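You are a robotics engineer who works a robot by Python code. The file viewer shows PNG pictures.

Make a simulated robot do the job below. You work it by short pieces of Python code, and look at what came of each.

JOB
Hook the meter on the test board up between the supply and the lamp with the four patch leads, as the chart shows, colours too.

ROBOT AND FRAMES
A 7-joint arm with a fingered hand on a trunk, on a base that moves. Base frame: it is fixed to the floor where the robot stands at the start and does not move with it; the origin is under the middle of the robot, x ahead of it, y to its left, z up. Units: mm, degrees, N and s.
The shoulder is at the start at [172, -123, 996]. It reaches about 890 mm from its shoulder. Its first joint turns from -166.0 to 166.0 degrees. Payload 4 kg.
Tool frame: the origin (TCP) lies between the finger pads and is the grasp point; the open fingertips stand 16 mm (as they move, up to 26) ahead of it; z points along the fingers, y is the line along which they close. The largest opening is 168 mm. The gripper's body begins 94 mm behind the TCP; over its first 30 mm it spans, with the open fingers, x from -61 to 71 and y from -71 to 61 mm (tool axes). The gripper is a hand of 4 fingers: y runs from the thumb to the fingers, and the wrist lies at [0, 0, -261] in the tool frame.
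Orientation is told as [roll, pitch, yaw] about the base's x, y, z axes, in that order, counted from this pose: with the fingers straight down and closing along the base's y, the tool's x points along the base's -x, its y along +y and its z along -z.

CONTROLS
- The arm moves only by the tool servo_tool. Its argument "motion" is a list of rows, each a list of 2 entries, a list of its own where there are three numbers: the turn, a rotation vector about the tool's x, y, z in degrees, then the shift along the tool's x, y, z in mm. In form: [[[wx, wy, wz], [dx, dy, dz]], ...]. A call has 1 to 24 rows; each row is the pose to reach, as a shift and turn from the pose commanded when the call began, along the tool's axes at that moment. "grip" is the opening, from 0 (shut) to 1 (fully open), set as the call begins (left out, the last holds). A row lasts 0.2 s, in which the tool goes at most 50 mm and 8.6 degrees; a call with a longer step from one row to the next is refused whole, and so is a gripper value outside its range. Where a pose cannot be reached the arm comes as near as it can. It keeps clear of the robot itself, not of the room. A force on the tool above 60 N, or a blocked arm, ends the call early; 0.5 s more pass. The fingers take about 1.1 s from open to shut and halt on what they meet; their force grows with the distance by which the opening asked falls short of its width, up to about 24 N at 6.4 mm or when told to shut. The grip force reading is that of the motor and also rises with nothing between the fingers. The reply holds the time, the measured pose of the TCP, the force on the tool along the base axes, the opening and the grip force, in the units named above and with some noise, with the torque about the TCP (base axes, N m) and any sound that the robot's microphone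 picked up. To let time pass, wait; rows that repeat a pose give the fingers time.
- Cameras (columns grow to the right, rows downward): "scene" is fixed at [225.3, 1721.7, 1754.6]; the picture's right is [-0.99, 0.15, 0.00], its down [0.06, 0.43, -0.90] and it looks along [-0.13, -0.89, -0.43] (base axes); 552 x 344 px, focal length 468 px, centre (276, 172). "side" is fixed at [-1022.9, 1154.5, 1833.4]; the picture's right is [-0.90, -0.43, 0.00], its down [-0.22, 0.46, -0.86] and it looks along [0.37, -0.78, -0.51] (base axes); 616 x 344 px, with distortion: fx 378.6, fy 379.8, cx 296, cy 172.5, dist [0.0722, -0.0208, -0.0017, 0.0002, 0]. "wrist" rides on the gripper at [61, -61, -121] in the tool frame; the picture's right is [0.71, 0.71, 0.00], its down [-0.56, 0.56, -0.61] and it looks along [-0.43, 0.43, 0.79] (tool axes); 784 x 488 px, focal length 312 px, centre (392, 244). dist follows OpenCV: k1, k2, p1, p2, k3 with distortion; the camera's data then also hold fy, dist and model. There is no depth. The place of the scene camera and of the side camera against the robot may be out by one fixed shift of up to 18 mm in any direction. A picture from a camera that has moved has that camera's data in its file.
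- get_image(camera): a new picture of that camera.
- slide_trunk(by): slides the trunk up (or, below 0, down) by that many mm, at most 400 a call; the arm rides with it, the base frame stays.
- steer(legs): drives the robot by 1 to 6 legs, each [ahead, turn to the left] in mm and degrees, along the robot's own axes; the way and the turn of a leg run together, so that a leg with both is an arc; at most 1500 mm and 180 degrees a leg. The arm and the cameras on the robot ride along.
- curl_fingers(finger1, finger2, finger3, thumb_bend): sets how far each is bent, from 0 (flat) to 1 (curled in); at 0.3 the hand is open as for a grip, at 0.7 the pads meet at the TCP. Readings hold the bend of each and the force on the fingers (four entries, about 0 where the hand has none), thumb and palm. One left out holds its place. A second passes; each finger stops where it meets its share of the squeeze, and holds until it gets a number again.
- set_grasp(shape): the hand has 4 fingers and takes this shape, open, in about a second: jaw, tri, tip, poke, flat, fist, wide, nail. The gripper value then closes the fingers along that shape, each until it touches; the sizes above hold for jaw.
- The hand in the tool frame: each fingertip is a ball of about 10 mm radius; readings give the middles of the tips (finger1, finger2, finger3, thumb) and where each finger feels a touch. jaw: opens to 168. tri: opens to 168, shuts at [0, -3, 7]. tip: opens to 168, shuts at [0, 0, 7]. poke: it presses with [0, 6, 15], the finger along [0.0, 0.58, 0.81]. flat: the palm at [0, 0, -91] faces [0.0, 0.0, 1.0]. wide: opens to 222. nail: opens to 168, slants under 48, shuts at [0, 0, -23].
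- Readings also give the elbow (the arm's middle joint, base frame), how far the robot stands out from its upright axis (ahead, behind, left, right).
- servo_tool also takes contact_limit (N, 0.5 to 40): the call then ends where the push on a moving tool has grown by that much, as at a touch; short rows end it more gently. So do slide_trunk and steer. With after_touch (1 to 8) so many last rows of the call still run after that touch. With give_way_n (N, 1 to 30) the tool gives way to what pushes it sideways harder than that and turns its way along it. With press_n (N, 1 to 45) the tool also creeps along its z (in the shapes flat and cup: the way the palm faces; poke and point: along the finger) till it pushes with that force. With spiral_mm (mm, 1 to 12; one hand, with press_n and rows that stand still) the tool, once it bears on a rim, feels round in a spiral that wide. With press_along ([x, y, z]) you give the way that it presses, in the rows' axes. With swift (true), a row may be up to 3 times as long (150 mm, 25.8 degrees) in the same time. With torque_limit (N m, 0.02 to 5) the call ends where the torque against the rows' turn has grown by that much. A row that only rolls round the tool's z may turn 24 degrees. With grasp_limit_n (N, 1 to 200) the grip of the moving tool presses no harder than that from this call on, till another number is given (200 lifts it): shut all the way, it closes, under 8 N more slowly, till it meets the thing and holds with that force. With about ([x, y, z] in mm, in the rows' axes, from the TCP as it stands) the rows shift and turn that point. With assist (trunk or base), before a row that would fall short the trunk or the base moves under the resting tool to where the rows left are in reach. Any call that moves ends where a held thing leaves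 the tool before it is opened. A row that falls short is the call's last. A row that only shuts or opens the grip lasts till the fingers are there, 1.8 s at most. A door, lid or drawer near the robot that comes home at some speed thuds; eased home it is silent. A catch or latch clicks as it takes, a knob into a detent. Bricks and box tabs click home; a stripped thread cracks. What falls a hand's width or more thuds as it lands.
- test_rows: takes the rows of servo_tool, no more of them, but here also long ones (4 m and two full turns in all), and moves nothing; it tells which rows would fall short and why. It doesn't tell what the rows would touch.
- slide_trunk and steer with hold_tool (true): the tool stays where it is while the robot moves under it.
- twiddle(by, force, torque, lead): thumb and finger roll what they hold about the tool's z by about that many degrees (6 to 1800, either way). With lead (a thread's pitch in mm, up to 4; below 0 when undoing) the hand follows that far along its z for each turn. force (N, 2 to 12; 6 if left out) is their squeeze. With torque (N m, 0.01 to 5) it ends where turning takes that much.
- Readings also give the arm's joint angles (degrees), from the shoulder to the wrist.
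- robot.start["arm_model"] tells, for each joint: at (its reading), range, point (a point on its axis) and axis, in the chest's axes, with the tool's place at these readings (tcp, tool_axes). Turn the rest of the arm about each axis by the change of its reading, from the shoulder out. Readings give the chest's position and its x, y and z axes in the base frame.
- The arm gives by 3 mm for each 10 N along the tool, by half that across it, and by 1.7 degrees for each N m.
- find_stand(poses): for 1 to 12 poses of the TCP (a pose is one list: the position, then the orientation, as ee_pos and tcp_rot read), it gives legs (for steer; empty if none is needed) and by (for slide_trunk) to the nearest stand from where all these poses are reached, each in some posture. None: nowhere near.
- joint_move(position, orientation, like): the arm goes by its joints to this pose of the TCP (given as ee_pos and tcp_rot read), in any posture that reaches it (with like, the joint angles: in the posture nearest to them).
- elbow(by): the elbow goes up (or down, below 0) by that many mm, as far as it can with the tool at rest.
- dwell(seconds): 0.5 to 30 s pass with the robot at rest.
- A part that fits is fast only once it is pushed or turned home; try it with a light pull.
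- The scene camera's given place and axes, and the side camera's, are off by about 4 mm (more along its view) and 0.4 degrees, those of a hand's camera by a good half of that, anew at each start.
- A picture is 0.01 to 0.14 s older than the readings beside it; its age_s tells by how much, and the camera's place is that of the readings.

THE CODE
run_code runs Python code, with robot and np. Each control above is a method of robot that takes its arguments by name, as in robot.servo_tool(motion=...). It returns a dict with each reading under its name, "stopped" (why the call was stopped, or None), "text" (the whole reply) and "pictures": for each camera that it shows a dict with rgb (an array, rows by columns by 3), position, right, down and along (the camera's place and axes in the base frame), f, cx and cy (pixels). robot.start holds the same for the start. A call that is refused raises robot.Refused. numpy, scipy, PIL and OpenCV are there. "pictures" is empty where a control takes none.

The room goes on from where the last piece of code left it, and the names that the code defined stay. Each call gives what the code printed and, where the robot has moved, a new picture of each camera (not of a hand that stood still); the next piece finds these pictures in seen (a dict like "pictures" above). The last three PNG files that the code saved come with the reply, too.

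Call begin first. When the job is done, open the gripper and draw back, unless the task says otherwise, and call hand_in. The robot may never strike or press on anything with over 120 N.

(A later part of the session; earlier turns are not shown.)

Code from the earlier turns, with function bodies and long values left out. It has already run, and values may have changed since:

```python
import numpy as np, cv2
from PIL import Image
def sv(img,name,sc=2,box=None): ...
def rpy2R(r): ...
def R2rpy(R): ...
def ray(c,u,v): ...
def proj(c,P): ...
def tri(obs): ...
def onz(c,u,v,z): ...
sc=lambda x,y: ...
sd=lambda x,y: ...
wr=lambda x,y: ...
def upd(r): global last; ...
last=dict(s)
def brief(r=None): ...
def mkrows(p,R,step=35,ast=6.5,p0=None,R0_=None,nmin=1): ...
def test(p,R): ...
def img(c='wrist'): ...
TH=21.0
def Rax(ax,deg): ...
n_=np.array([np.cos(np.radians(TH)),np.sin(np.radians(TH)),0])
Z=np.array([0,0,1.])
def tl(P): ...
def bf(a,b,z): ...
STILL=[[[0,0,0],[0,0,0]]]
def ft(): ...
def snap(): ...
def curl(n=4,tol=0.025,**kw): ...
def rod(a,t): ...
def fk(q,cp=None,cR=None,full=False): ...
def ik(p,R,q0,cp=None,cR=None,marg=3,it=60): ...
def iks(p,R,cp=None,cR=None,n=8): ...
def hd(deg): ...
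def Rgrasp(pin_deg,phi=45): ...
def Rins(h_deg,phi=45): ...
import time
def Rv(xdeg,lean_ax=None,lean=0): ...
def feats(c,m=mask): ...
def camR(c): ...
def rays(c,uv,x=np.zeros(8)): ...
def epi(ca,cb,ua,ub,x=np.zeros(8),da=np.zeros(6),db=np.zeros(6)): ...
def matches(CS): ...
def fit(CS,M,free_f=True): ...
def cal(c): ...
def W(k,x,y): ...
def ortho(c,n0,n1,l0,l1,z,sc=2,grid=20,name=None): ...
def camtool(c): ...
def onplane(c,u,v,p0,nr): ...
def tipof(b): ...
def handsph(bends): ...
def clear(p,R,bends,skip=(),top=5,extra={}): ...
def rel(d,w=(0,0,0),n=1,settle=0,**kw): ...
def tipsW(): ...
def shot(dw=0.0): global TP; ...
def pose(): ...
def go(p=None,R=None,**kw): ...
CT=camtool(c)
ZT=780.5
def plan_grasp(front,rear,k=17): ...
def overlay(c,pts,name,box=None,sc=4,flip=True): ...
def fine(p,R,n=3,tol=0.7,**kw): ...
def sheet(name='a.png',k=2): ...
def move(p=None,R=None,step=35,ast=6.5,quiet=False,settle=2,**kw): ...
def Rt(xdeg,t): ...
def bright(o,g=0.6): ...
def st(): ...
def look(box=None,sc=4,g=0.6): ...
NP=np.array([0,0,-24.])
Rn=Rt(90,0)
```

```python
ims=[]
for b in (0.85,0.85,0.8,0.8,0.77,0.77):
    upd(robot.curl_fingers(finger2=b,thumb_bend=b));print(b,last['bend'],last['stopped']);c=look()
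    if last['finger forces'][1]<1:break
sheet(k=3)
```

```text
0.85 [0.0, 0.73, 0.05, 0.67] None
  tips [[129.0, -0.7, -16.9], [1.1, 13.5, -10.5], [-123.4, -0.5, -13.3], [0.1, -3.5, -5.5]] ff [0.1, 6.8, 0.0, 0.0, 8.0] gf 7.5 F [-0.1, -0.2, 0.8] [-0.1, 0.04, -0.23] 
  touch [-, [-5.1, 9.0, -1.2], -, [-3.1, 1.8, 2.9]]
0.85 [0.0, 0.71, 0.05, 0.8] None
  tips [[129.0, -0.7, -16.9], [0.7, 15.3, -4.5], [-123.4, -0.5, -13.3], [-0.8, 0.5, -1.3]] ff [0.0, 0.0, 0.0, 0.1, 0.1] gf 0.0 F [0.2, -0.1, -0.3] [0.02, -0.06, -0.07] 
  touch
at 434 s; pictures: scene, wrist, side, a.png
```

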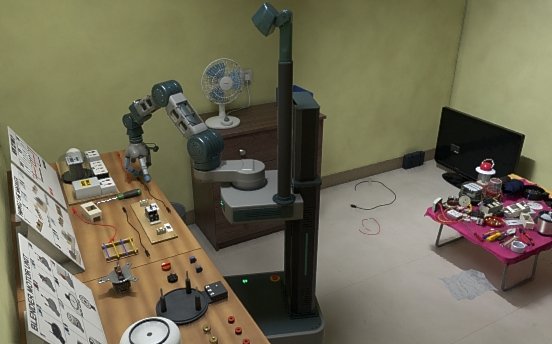

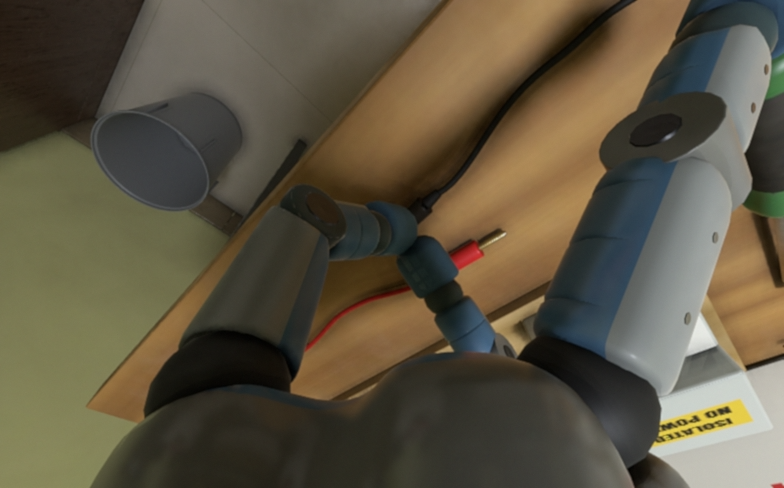

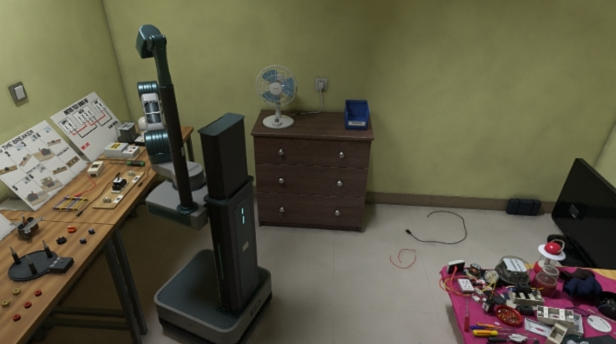

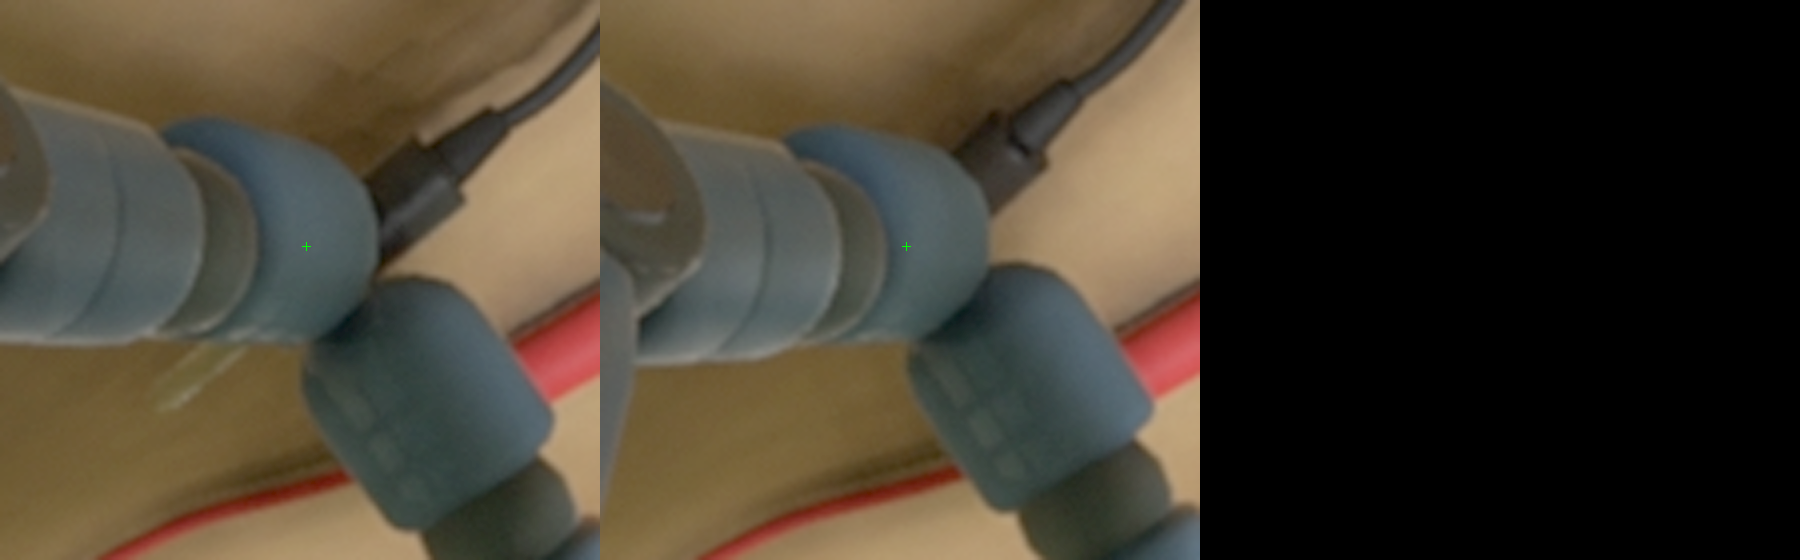

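```python
r=rel(60*Z,n=3,settle=1)
def nailprep(gap=28):
    upd(robot.curl_fingers(finger2=0.5,thumb_bend=0.5,finger3=0.3)) if last['shape']=='fingers' else None
    upd(robot.set_grasp(shape='nail'));upd(robot.servo_tool(motion=STILL*4,grip=gap/168,grasp_limit_n=200));upd(robot.dwell(seconds=0.7));ft()
    upd(robot.curl_fingers(finger1=0.0,finger3=1.0))
    for i in range(6):
        upd(robot.dwell(seconds=0.8))
        if last['bend'][2]>0.98:break
    ft()
nailprep()
print(proj(CT,np.array([[-36,0,-8],[0,0,-8.],[20,0,-8]])))
sv(img()['rgb'],'a.png',1.5)
upd(robot.curl_fingers(finger2=0.92,thumb_bend=0.92));ft()
upd(robot.dwell(seconds=0.5));ft()
```

```text
nail gap 28.3 bend [0.05, 0.71, 0.04, 0.47] tips [[124.3, -0.5, -12.9], [0.2, 24.6, -23.6], [-123.9, -0.3, -12.3], [0.7, -22.9, -22.6]] gf 0.1 [0.0, 0.1, 0.1, 0.0, 0.0, 0.0]
fingers gap 113.5 bend [0.0, 0.71, 0.95, 0.47] tips [[125.4, 0.1, -15.4], [0.2, 24.6, -23.6], [24.0, -0.2, -40.6], [0.7, -22.9, -22.6]] gf 0.0 [0.0, 0.0, 0.0, 0.0, 0.1, 0.0]
[[346.79 280.33]
 [396.42 241.02]
 [428.88 215.31]]
fingers gap 111.3 bend [0.0, 0.74, 1.0, 0.67] tips [[125.4, 0.1, -15.4], [-0.1, 13.1, -14.7], [22.4, -0.4, -51.5], [0.7, 0.4, -7.9]] gf 0.0 [0.0, 0.0, 0.0, 0.1, 0.0, 0.0]
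fingers gap 111.8 bend [0.0, 0.72, 1.0, 0.86] tips [[125.4, 0.1, -15.4], [-0.4, 15.0, -9.5], [22.4, -0.4, -51.5], [0.1, 2.4, -4.0]] gf 0.0 [0.0, 0.0, 0.0, 0.0, 0.0, 0.0]
at 448 s; pictures: scene, wrist, side, a.png
```

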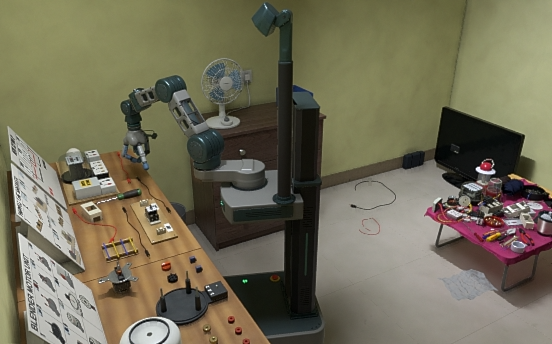

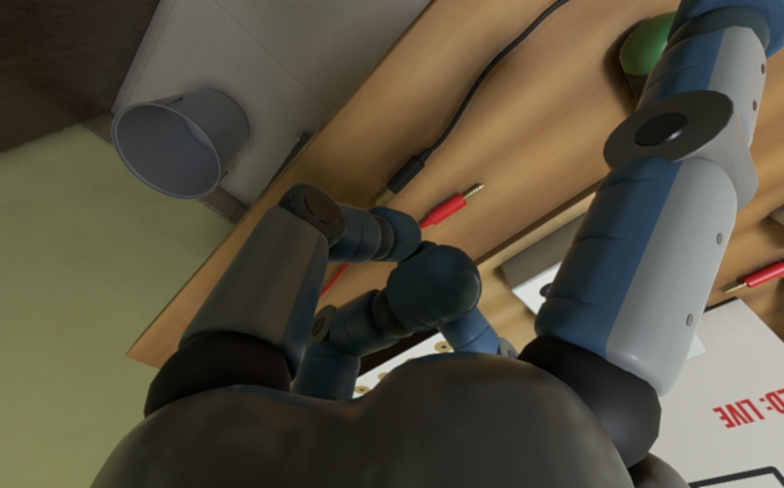

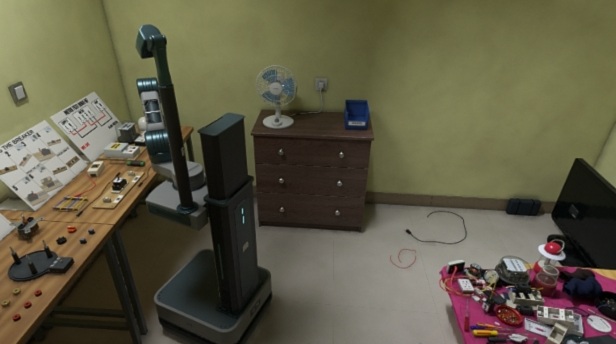

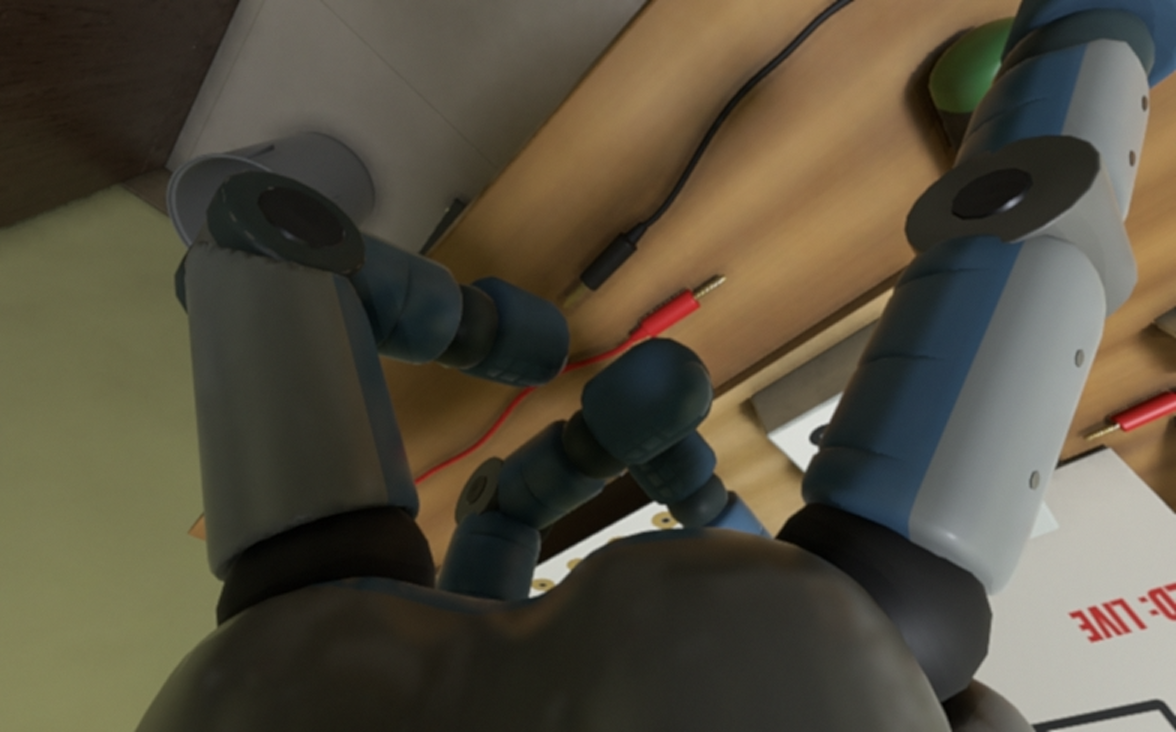

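```python
nailprep(24)
upd(robot.curl_fingers(finger2=1.0,thumb_bend=1.0));ft()
upd(robot.dwell(seconds=1));ft()
upd(robot.curl_fingers(finger2=0.5,thumb_bend=0.5));curl(finger3=0.3)
upd(robot.set_grasp(shape='poke'));upd(robot.dwell(seconds=1.5));ft()
for g_ in (1,0.3,0):
    try: upd(robot.servo_tool(motion=STILL*4,grip=g_));ft()
    except robot.Refused as e: print(e)
upd(robot.curl_fingers(thumb_bend=0.0));upd(robot.dwell(seconds=1));ft()
upd(robot.curl_fingers(finger2=1.0));upd(robot.dwell(seconds=1));ft()
sv(img()['rgb'],'a.png',1.5)
upd(robot.curl_fingers(finger1=0.92,finger3=0.92));ft();upd(robot.dwell(seconds=1));ft()
```

```text
nail gap 24.1 bend [0.04, 0.72, 0.03, 0.48] tips [[123.9, 0.3, -13.0], [0.3, 22.6, -23.2], [-124.8, 0.1, -13.5], [0.2, -22.3, -22.8]] gf 0.1 [0.1, 0.0, 0.0, 0.0, 0.1, 0.0]
fingers gap 115.9 bend [0.0, 0.72, 0.97, 0.48] tips [[128.8, 0.0, -18.0], [0.3, 22.6, -23.2], [24.4, 0.6, -46.4], [0.2, -22.3, -22.8]] gf 0.1 [0.0, 0.2, 0.0, 0.0, 0.0, 0.0]
fingers gap 114.1 bend [0.0, 0.76, 1.0, 0.67] tips [[128.8, 0.0, -18.0], [-0.3, 10.2, -19.1], [23.3, 0.3, -51.6], [0.1, -0.3, -8.2]] gf 0.0 [0.0, 0.0, 0.0, 0.0, 0.0, 0.1]
fingers gap 114.2 bend [0.0, 0.73, 1.0, 0.92] tips [[128.8, 0.0, -18.0], [-0.4, 16.8, -16.9], [23.3, 0.3, -51.6], [-0.2, 6.3, -8.1]] gf 0.0 [0.0, 0.1, 0.1, 0.0, 0.0, 0.1]
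fingers gap 125.8 bend [0.0, 0.5, 0.38, 0.5] tips [[128.8, 0.0, -18.0], [-0.3, 52.4, 7.5], [-77.2, 0.0, 9.2], [-0.1, -51.4, 6.4]] gf 0.0 [0.1, 0.0, 0.0, 0.0, 0.0, 0.1]
poke gap 0.0 bend [0.73, 0.73, 0.73, 0.7] tips [[20.0, -0.4, -26.1], [0.4, 20.7, -25.8], [-21.1, 0.1, -25.4], [0.3, -0.3, 7.5]] gf 0.2 [0.0, 0.0, 0.0, 0.1, 0.0, 0.1]
poke gap 0.0 bend [0.73, 0.73, 0.73, 0.7] tips [[20.0, -0.4, -26.1], [0.4, 20.7, -25.8], [-21.1, 0.1, -25.4], [0.3, -0.3, 7.5]] gf 0.1 [0.1, 0.1, 0.0, 0.0, 0.0, 0.0]
poke gap 0.0 bend [0.73, 0.73, 0.73, 0.7] tips [[20.0, -0.4, -26.1], [0.4, 20.7, -25.8], [-21.1, 0.1, -25.4], [0.3, -0.3, 7.5]] gf 0.0 [0.0, 0.1, 0.0, 0.0, 0.0, 0.0]
poke gap 0.0 bend [0.73, 0.73, 0.73, 0.7] tips [[20.0, -0.4, -26.1], [0.4, 20.7, -25.8], [-21.1, 0.1, -25.4], [0.3, -0.3, 7.5]] gf 0.1 [0.1, 0.0, 0.0, 0.0, 0.1, 0.1]
fingers gap 107.8 bend [0.73, 0.73, 0.73, 0.11] tips [[20.0, -0.4, -26.1], [0.4, 20.7, -25.8], [-21.1, 0.1, -25.4], [0.1, -120.3, -9.7]] gf 0.1 [0.0, 0.0, 0.1, 0.0, 0.1, 0.0]
fingers gap 111.2 bend [0.73, 0.92, 0.73, 0.04] tips [[20.0, -0.4, -26.1], [-0.5, -13.7, -39.7], [-21.1, 0.1, -25.4], [-0.4, -124.4, -12.7]] gf 0.0 [0.0, 0.1, 0.0, 0.0, 0.0, 0.0]
fingers gap 109.2 bend [0.77, 1.0, 0.77, 0.04] tips [[7.3, -0.4, -18.1], [-0.3, -23.1, -51.9], [-8.2, -0.1, -17.1], [-0.4, -124.4, -12.7]] gf 0.1 [0.0, 0.0, 0.1, 0.1, 0.0, 0.0]
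fingers gap 109.1 bend [0.76, 1.0, 0.75, 0.04] tips [[5.9, 0.3, -12.1], [-0.3, -23.1, -51.9], [-7.5, 0.3, -10.9], [-0.4, -124.4, -12.7]] gf 0.0 [0.0, 0.0, 0.0, 0.1, 0.0, 0.0]
at 486 s; pictures: scene, wrist, side, a.png
```

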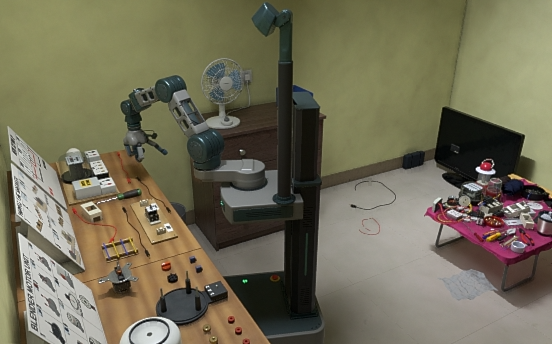

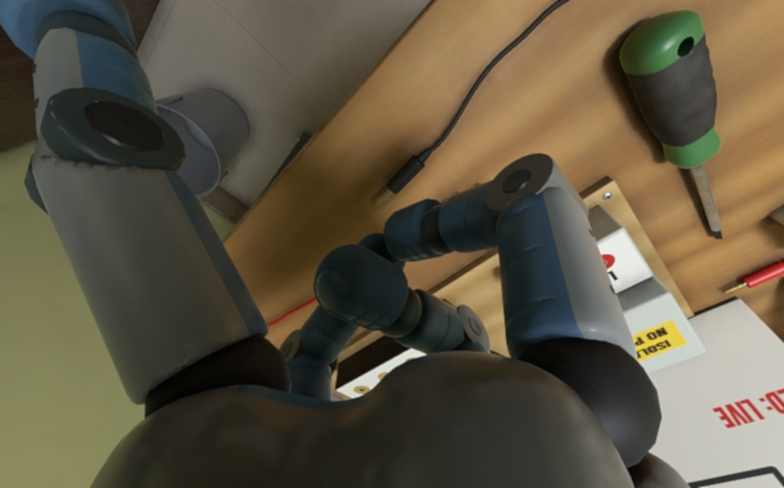

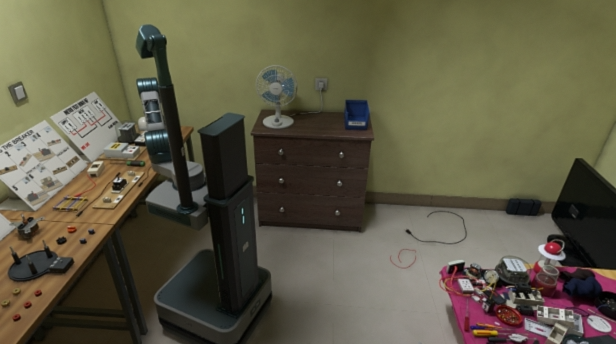

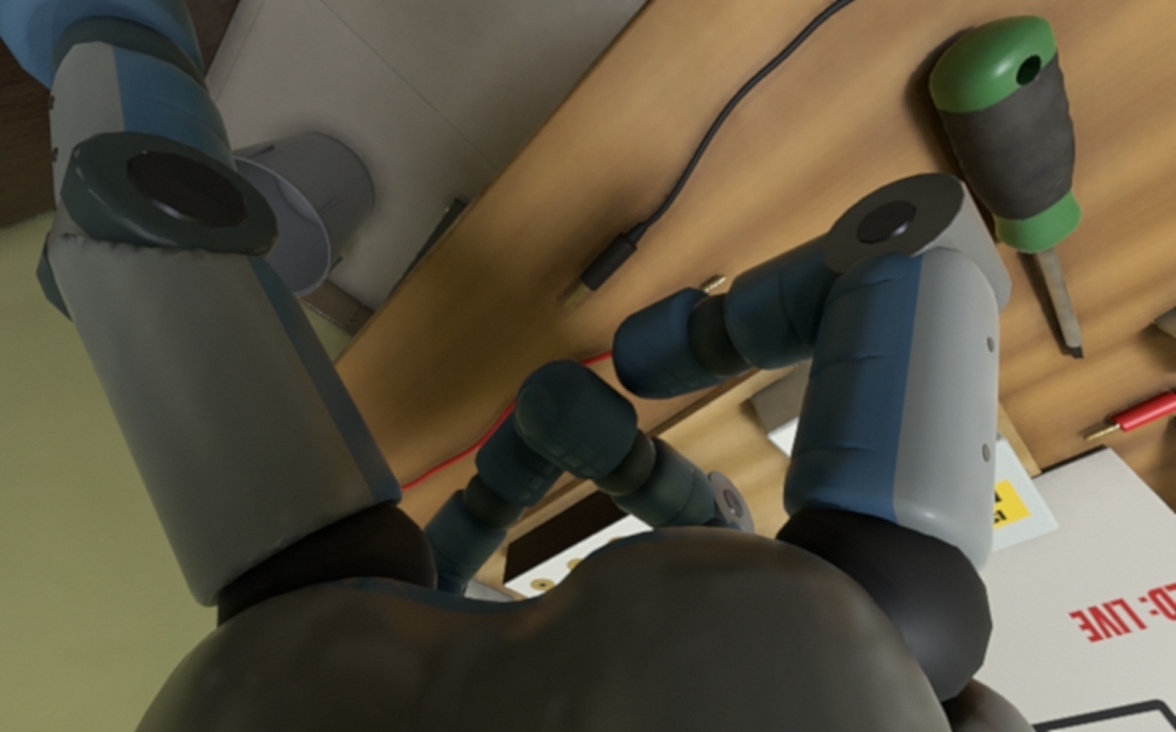

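```python
def prep():
    # fingers 1,3 in nail pose, finger 2 folded, thumb out
    upd(robot.curl_fingers(finger1=0.55,finger3=0.55))
    upd(robot.curl_fingers(finger2=0.55));upd(robot.dwell(seconds=1.0))
    upd(robot.set_grasp(shape='poke'));upd(robot.dwell(seconds=1.5))
    upd(robot.curl_fingers(thumb_bend=0.0));upd(robot.dwell(seconds=0.6))
    upd(robot.curl_fingers(finger2=1.0));upd(robot.dwell(seconds=2.5));ft()
def Rnail(pin_deg,t):
    h=hd(pin_deg);t=np.radians(t);y=h*np.cos(t)-Z*np.sin(t);z=-Z*np.cos(t)-h*np.sin(t);return np.array([np.cross(y,z),y,z]).T
prep()
NP=np.array([0,0,-14.])
Rn=Rnail(-90,3)
c=go(bf(385,-490,870)-Rn@NP,Rn)
c=fine(bf(385,-490,ZT+40)-Rn@NP,Rn);print(tipsW())
Image.fromarray(bright(ortho(c,335,435,-550,-430,ZT+5.5,8,10))).save('a.png')
```

```text
fingers gap 113.9 bend [0.73, 1.0, 0.73, 0.0] tips [[21.2, -0.4, -26.2], [0.5, -23.3, -52.3], [-21.3, 0.6, -26.6], [0.0, -125.8, -14.3]] gf 0.1 [0.0, 0.1, 0.0, 0.1, 0.1, 0.0]
at [ 385.44 -487.82  854.22] err [ 0.44  1.44 -1.8 ] 0.4 F [1.2, -0.3, -0.9] q [-1. 48. 39. 83. -2. 60. 24.] 
at [ 384.84 -488.64  807.51] err [-0.16  0.63  0.99] F [-0.3, 0.1, 0.1] q [-0. 47. 44. 84. -2. 54. 24.] 
[[ 405.95 -489.5   833.77]
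 [ 385.16 -467.88  860.86]
 [ 363.45 -490.51  833.97]
 [ 384.79 -363.67  827.82]]
at 504 s; pictures: scene, wrist, side, a.png
```

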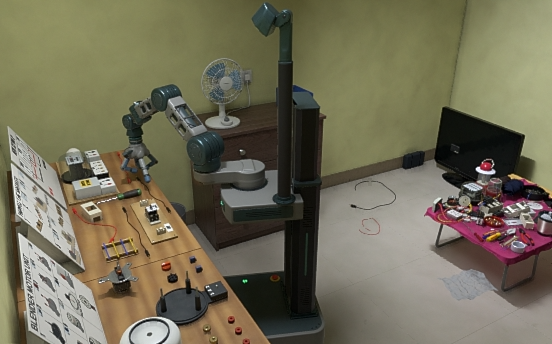

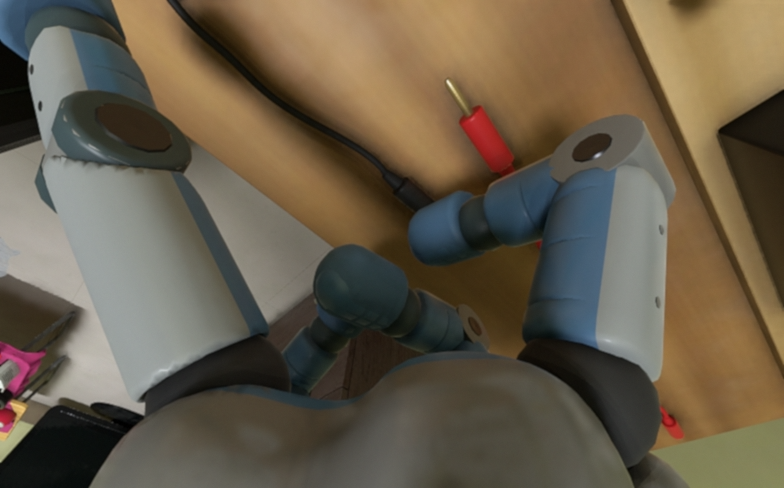

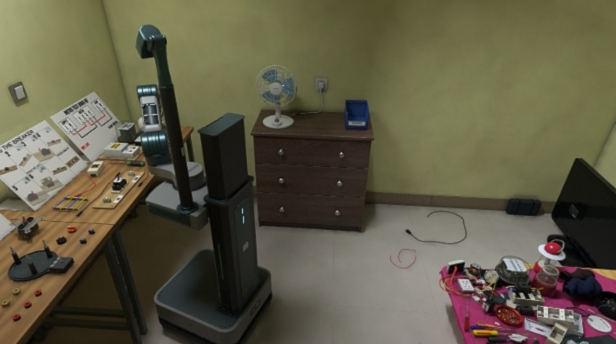

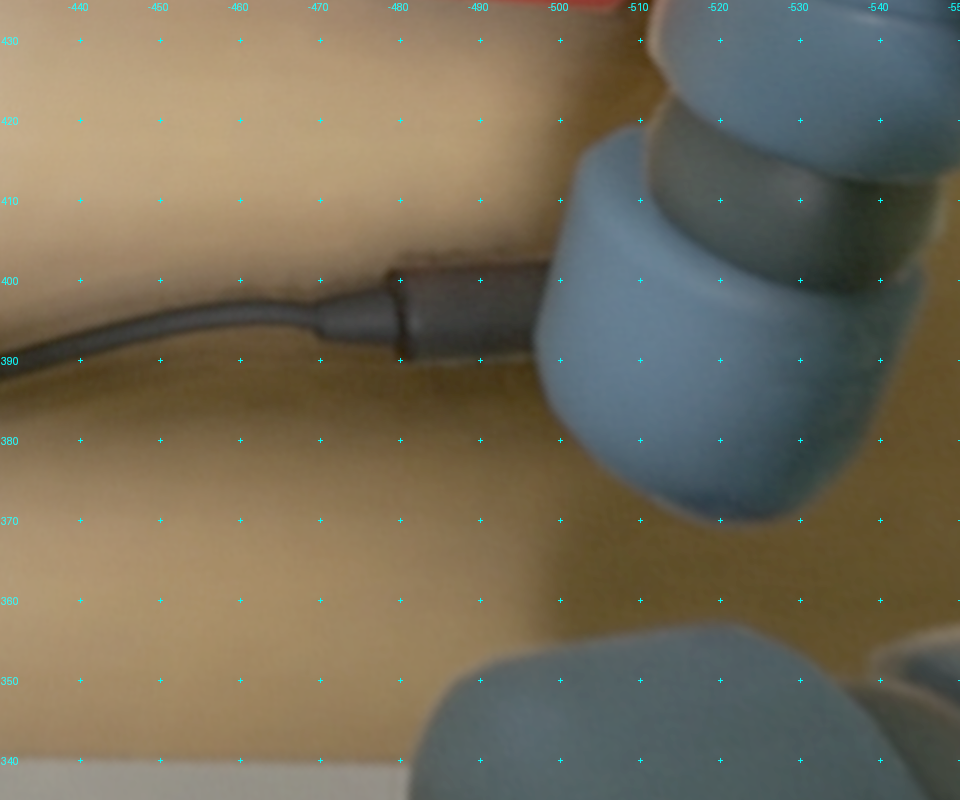

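```python
BX=(320,170,470,310)
Rn=Rnail(-88,4)
c=fine(bf(396,-490,ZT+22)-Rn@NP,Rn)
ims=[]
r=rel(-24*Z,n=24,contact_limit=2);c=look();print(tipsW())
upd(robot.curl_fingers(finger1=1.0,finger3=1.0));c=look();print(tipsW()[:,2])
r=rel(8*Z,n=1,settle=2);brief();c=look();print(tipsW()[:,2])
r=rel(16*Z,n=2,settle=2);brief();c=look();print(tipsW()[:,2])
upd(robot.dwell(seconds=3));c=look()
sheet(k=3)
```

```text
at [ 396.48 -488.65  789.16] err [0.51 0.38 0.63] F [-0.6, -0.1, -0.7] q [ 1. 45. 48. 82. -2. 54. 24.] 
  tips [[19.8, 0.7, -26.9], [0.5, -23.3, -52.3], [-21.3, 0.6, -26.6], [0.1, -127.2, -14.9]] ff [1.2, 0.0, 0.0, 0.0, 0.0] gf 0.7 F [-1.5, -0.1, 1.2] None 
  touch [[42.5, 0.7, -25.8], -, -, -]
[[ 416.95 -491.54  792.63]
 [ 397.04 -469.85  819.59]
 [ 375.86 -492.65  792.42]
 [ 393.39 -363.78  789.11]]
  tips [[10.6, 0.2, -21.0], [0.5, -23.3, -52.3], [-13.3, 0.2, -19.1], [0.1, -127.2, -14.9]] ff [12.2, 0.0, 13.4, 0.1, 0.0] gf 12.4 F [-0.8, 0.0, 12.7] [0.03, 0.16, 5.24] 
  touch [[5.2, 0.0, -16.4], -, [-6.8, 1.0, -15.2], -]
[791.38 824.06 789.53 792.99]
t 514.0 p [546.7, -313.8, 776.9] rot [-3.8, -0.1, -157.2] F [0.5, 0.1, 4.9] T [-0.02, -0.01, 0.03] gap 112.0 gf 8.5 stop None
  tips [[10.5, 0.1, -19.1], [0.5, -23.3, -52.3], [-13.3, 0.5, -15.2], [0.1, -127.2, -14.9]] ff [8.0, 0.0, 8.4, 0.0, 0.0] gf 8.5 F [0.5, 0.1, 4.9] [-0.36, 0.13, 4.0] 
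  touch [[4.7, 0.6, -12.0], -, [-6.7, 0.6, -11.4], -]
[793.24 827.89 789.35 797.27]
t 514.8 p [546.0, -314.1, 791.0] rot [-3.9, -0.2, -157.2] F [-0.2, -0.2, 0.2] T [0.01, 0.0, 0.02] gap 112.0 gf 5.7 stop None
  tips [[9.8, 0.0, -17.0], [0.5, -23.3, -52.3], [-11.8, -0.4, -14.5], [0.1, -127.2, -14.9]] ff [6.2, 0.0, 5.7, 0.0, 0.0] gf 5.7 F [-0.2, -0.2, 0.2] [0.24, 0.37, -0.23] 
  touch [[5.0, 1.3, -8.2], -, [-6.0, 0.0, -10.3], -]
[806.79 843.56 804.38 813.03]
  tips [[9.8, 0.0, -17.0], [0.5, -23.3, -52.3], [-11.8, -0.4, -14.5], [0.1, -127.2, -14.9]] ff [6.2, 0.0, 5.6, 0.0, 0.0] gf 6.3 F [0.2, 0.4, 0.5] [-0.07, 0.11, -0.15] 
  touch [[4.7, 0.8, -9.0], -, [-6.0, -0.2, -10.4], -]
at 518 s; pictures: scene, wrist, side, a.png
```

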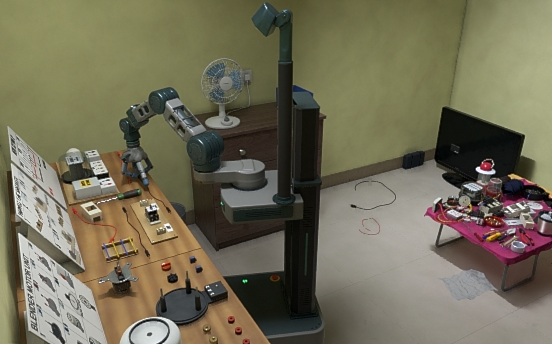

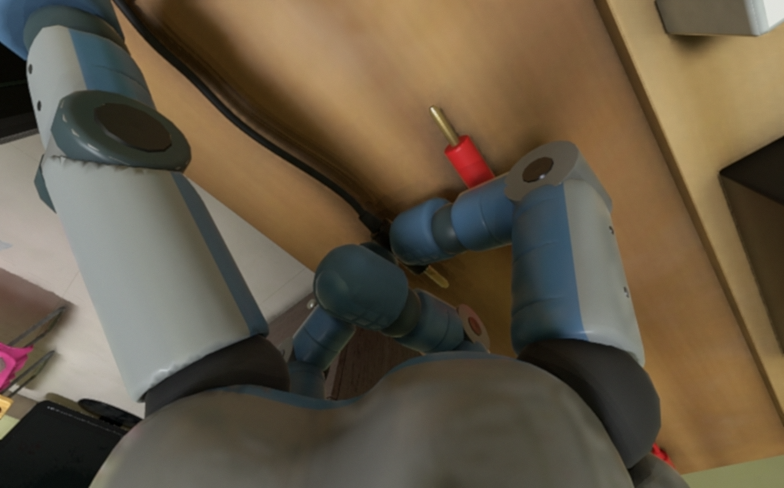

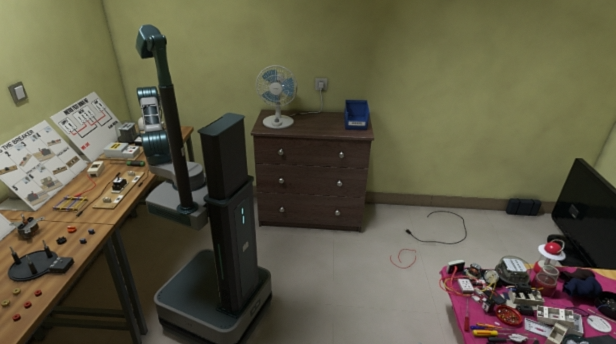

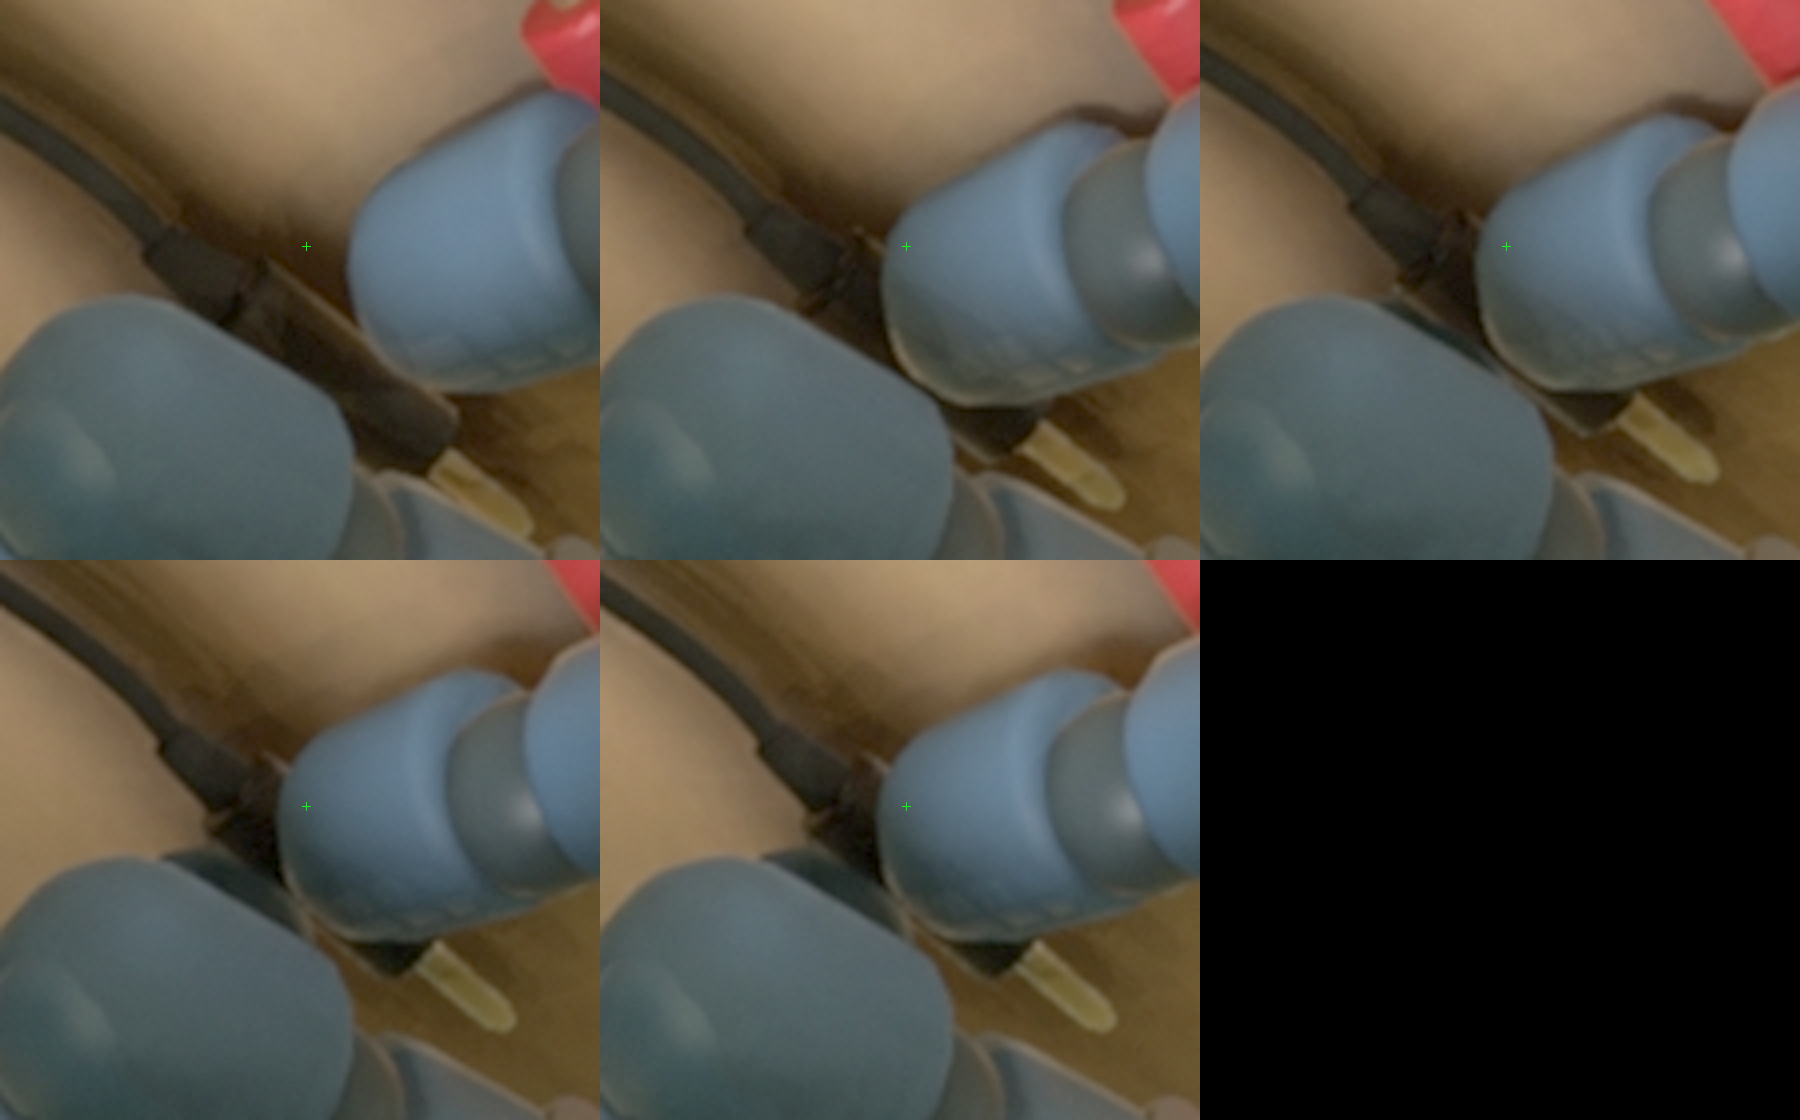

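```python
def Rh(h_deg,t=90):
    # hand pointing along h, tilted t from vertical; +y (pin side) low
    h=hd(h_deg);t=np.radians(t);z=h*np.sin(t)-Z*np.cos(t);y=-h*np.cos(t)-Z*np.sin(t);return np.array([np.cross(y,z),y,z]).T
SO={'SL':-429.5,'SN':-468,'M1':-578,'M2':-616,'M3':-654,'M4':-693,'LL':-808,'LN':-846}
t0=time.time()
for (bn,bl,hh,cz) in [(0,0,-21,1055),(-100,-430,-21,1055),(-100,-430,0,1055),(-200,-430,0,1055),(-100,-430,0,930),(-200,-430,0,930)]:
    cp=bf(bn,bl,cz);cR=Rax(Z,TH+hh)
    print('stand',bn,bl,hh,cz)
    for nm,p,R in [(k,bf(546,SO[k],848),Rh(0)) for k in ('SL','M2','M4','LN')]+[('g',bf(400,-780,770),Rnail(-90,4)),('g',bf(400,-450,770),Rnail(90,4))]:
        o=iks(p,R,cp,cR,6);print('  ',nm,len(o),(round(o[0][0]),o[0][1].round()) if o else None)
print(time.time()-t0)
```

```text
stand 0 0 -21 1055
   SL 1 (3, array([ 80., -46.,  82.,  85., -81., -34., 106.]))
   M2 0 None
   M4 0 None
   LN 0 None
   g 0 None
   g 4 (46, array([  81.,  -69.,   48.,   85.,    5.,   44., -126.]))
stand -100 -430 -21 1055
   SL 4 (11, array([ -81.,   73.,   73.,  114.,   61., -104., -119.]))
   M2 3 (24, array([  70., -103.,   74.,   99.,   60.,  -77., -120.]))
   M4 4 (22, array([ 77., -75.,  77.,  90., -62., -64., 121.]))
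   LN 1 (19, array([ 73., -50.,  83.,  71., -65., -41., 125.]))
   g 5 (64, array([-27.,  59.,  50.,  83.,  -4.,  51.,  40.]))
   g 2 (37, array([ 30., -76.,  36., 110.,   4.,  36., -68.]))
stand -100 -430 0 1055
   SL 5 (7, array([-85., 125.,  80.,  89., -77., -49., 107.]))
   M2 4 (25, array([  90.,  -98.,   74.,  102.,   59.,  -81., -121.]))
   M4 5 (19, array([ 98., -72.,  78.,  89., -65., -60., 118.]))
   LN 1 (5, array([ 69., -13.,  82.,  81., -79., -32., 110.]))
   g 4 (60, array([ 5., 48., 48., 87., -4., 49., 40.]))
   g 2 (36, array([ 54., -76.,  35., 111.,   5.,  35., -70.]))
stand -200 -430 0 1055
   SL 4 (16, array([  59.,  -93.,   79.,   85.,   68.,  -53., -116.]))
   M2 6 (32, array([ 69., -56.,  73.,  92., -41., -71., 140.]))
   M4 3 (26, array([ 69., -42.,  78.,  85., -58., -59., 126.]))
   LN 2 (22, array([ 61., -15.,  88.,  58., -62., -34., 134.]))
   g 2 (59, array([42., -9., 56., 70., -6., 56., 62.]))
   g 5 (60, array([ 48., -65.,  48.,  87.,   6.,  46., -77.]))
stand -100 -430 0 930
   SL 3 (9, array([-76., 118.,  52., 114., -75., -46., 110.]))
   M2 2 (23, array([ 82., -66.,  45., 124., -56., -71., 125.]))
   M4 0 None
   LN 2 (15, array([ 81., -30.,  57.,  95., -69., -34., 125.]))
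   g 6 (51, array([38.,  3., 26., 96., -6., 61., 54.]))
   g 5 (39, array([ 54., -77.,  18., 108.,   7.,  55., -73.]))
stand -200 -430 0 930
   SL 3 (19, array([-49.,  82.,  51., 112., -65., -53., 120.]))
   M2 1 (20, array([ 46., -21.,  48., 119., -64., -62., 119.]))
   M4 4 (28, array([ 59., -30.,  51., 107., -56., -54., 130.]))
   LN 2 (16, array([ 38.,  18.,  63.,  80., -68., -26., 133.]))
   g 5 (42, array([ 23.,  16.,  45.,  65., -11.,  73.,  60.]))
   g 1 (42, array([ 13., -20.,  20., 105.,   7.,  55., -89.]))
6.126173734664917
at 518 s; pictures: none, as the robot has not moved
```

```python
Rn=Rnail(-90,4)
print(test(bf(392,-600,ZT+30)-Rn@NP,Rn)[:200])
c=go(bf(392,-600,ZT+30)-Rn@NP,Rn,step=15);ims=[];c=look()
upd(robot.servo_tool(motion=STILL*5,grasp_limit_n=1));c=look()
upd(robot.servo_tool(motion=STILL*2,grasp_limit_n=200));c=look()
upd(robot.curl_fingers(finger1=0.64));c=look()
upd(robot.dwell(seconds=0.5));c=look();print(tipsW())
sheet(k=3)
```

```text
every row is in reach
fingertips at the last pose, as now bent (base frame): [[590.0, -414.0, 814.0], [574.0, -398.0, 851.0], [570.0, -421.0, 811.0], [536.0, -299.0, 822.0]]
at [ 392.92 -599.19  796.81] err [ 0.92 -0.17  0.27] 0.4 F [0.1, 0.2, -0.6] q [20. 26. 64. 49. -6. 71. 27.] 
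  tips [[9.8, 0.0, -17.0], [0.5, -23.3, -52.3], [-11.8, -0.4, -14.5], [0.1, -127.2, -14.9]] ff [6.2, 0.0, 5.4, 0.1, 0.0] gf 5.8 F [0.1, 0.2, -0.6] [0.23, -0.28, 0.02] 
  touch [[5.8, 1.4, -8.2], -, [-6.3, 0.7, -9.6], -]
  tips [[9.1, 0.0, -19.1], [0.5, -23.3, -52.3], [-9.1, -0.8, -14.6], [-0.3, -126.8, -15.7]] ff [0.0, 0.0, 0.0, 0.1, 0.1] gf 0.1 F [-0.7, 0.7, -0.3] [-0.24, 0.26, -0.08] 
  touch 
  tips [[9.1, 0.0, -19.1], [0.5, -23.3, -52.3], [-9.1, -0.8, -14.6], [-0.3, -126.8, -15.7]] ff [0.1, 0.1, 0.0, 0.0, 0.2] gf 0.0 F [0.2, 1.1, 0.6] [-0.06, 0.27, 0.23] 
  touch 
  tips [[7.2, 0.3, -8.6], [0.5, -23.3, -52.3], [-10.1, -0.3, -14.6], [-0.2, -126.8, -15.6]] ff [0.0, 0.0, 0.0, 0.0, 0.0] gf 0.1 F [0.3, -0.1, 0.1] [0.08, 0.09, 0.02] 
  touch 
  tips [[12.2, 0.1, -1.7], [0.5, -23.3, -52.3], [-8.6, 0.1, -15.6], [-0.2, -126.8, -15.6]] ff [0.0, 0.1, 0.0, 0.1, 0.0] gf 0.1 F [-0.2, -0.6, 0.3] [0.21, 0.07, 0.02] 
  touch 
[[ 405.09 -599.42  798.45]
 [ 393.12 -579.77  850.56]
 [ 384.24 -600.51  812.24]
 [ 392.05 -473.91  821.4 ]]
at 524 s; pictures: scene, wrist, side, a.png
```

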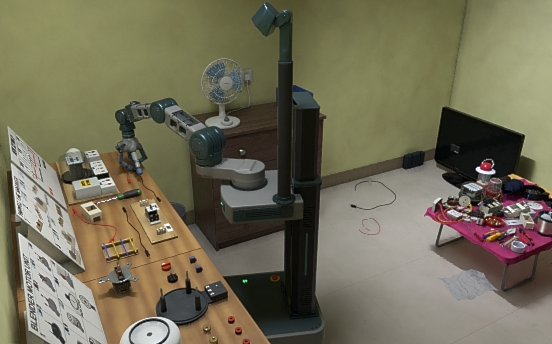

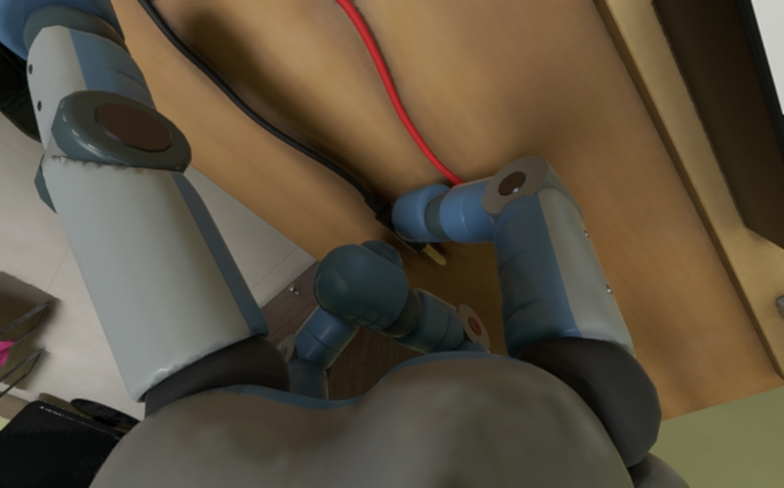

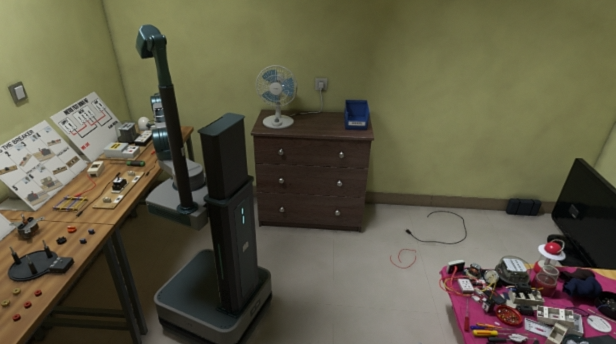

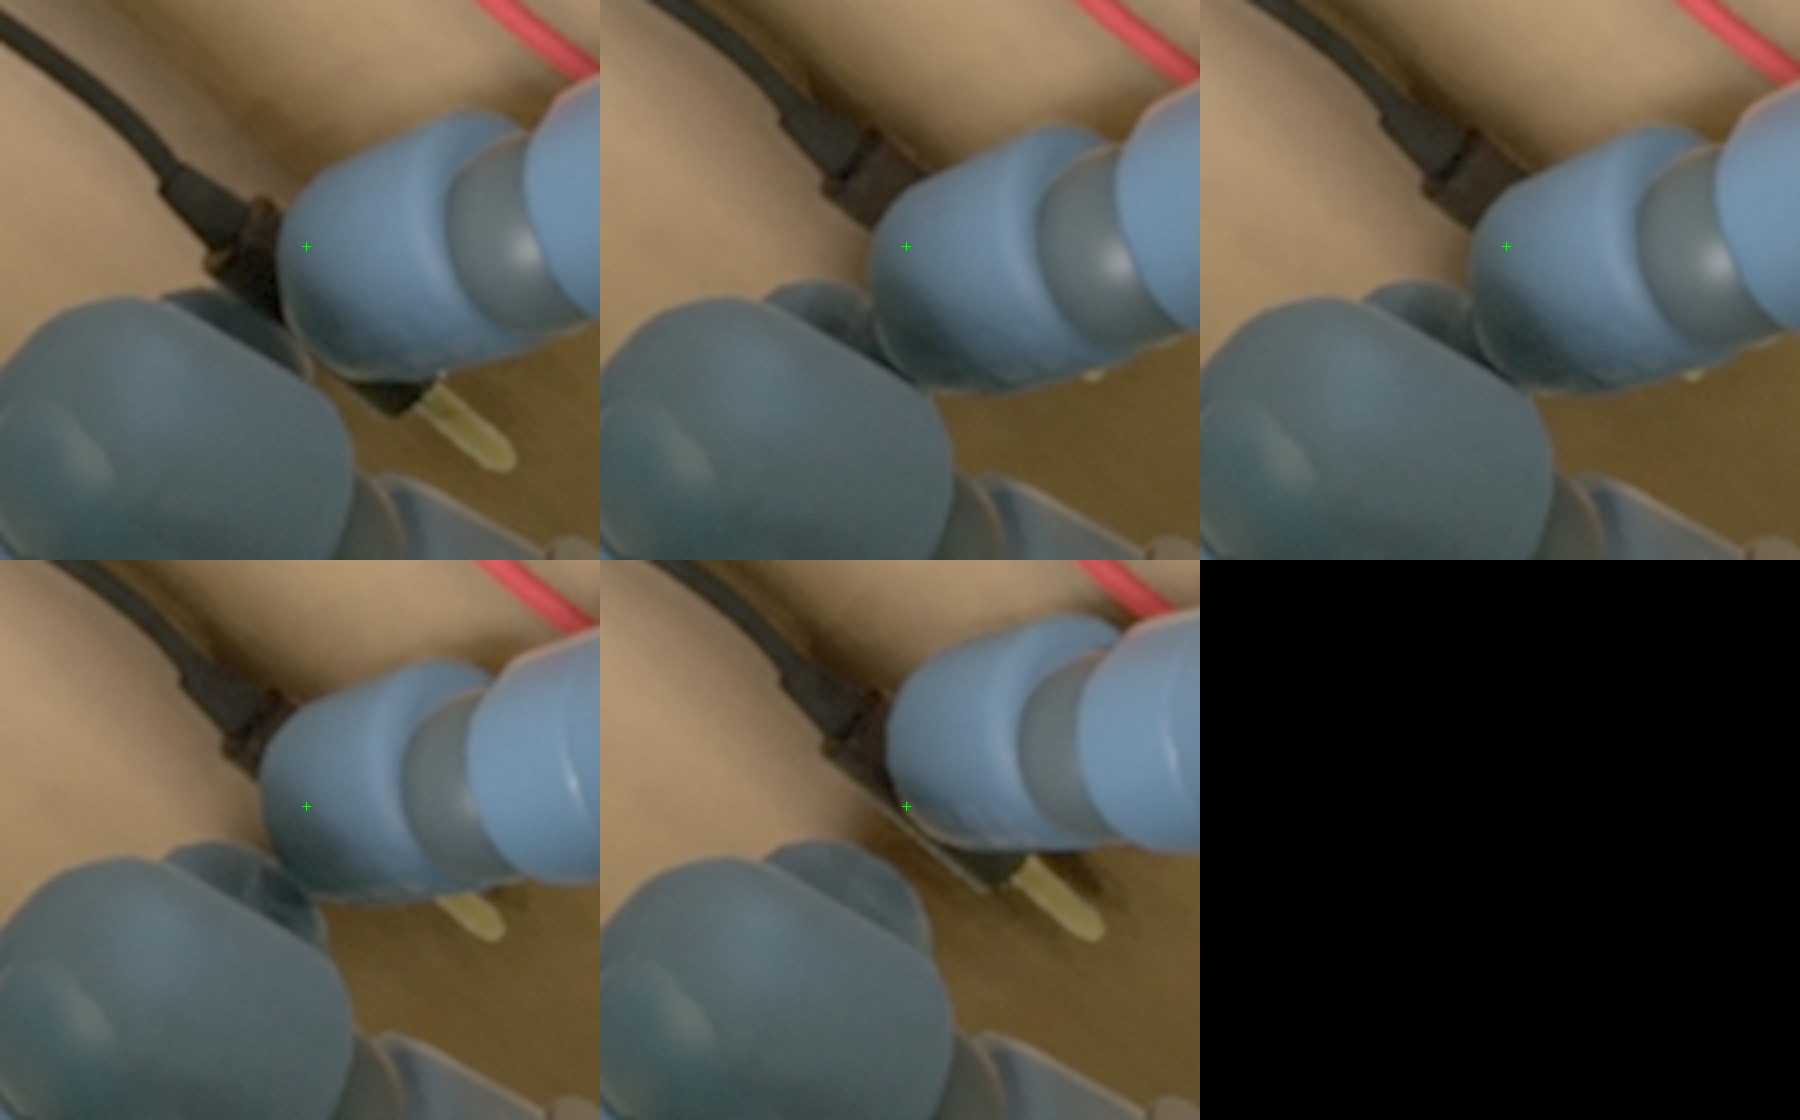

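```python
r=rel(80*Z,n=4,settle=1)
c=go(bf(330,-330,1080),Rv(45))
upd(robot.curl_fingers(finger1=0.5,finger3=0.5))
def basepose():
    x,y,h=last['robot x, y, heading'];return np.r_[tl([x,y,0])[:2],h-TH]
r=upd(robot.steer(legs=[[-100,0]]));print(basepose(),r['stopped'])
r=upd(robot.steer(legs=[[0,100]]));print(basepose(),r['stopped'],r['stands out'])
```

```text
at [ 328.1  -327.45 1077.38] err [-1.9   2.55 -2.62] 0.3 F [0.5, -0.4, 0.0] q [ -6.  53.  -8. 101.  -2.  87. -20.] 
[-91.89  36.02 -20.9 ] None
[-94.52  36.71  78.8 ] None [483.0, 259.0, 267.0, 275.0]
at 535 s; pictures: scene, wrist, side
```

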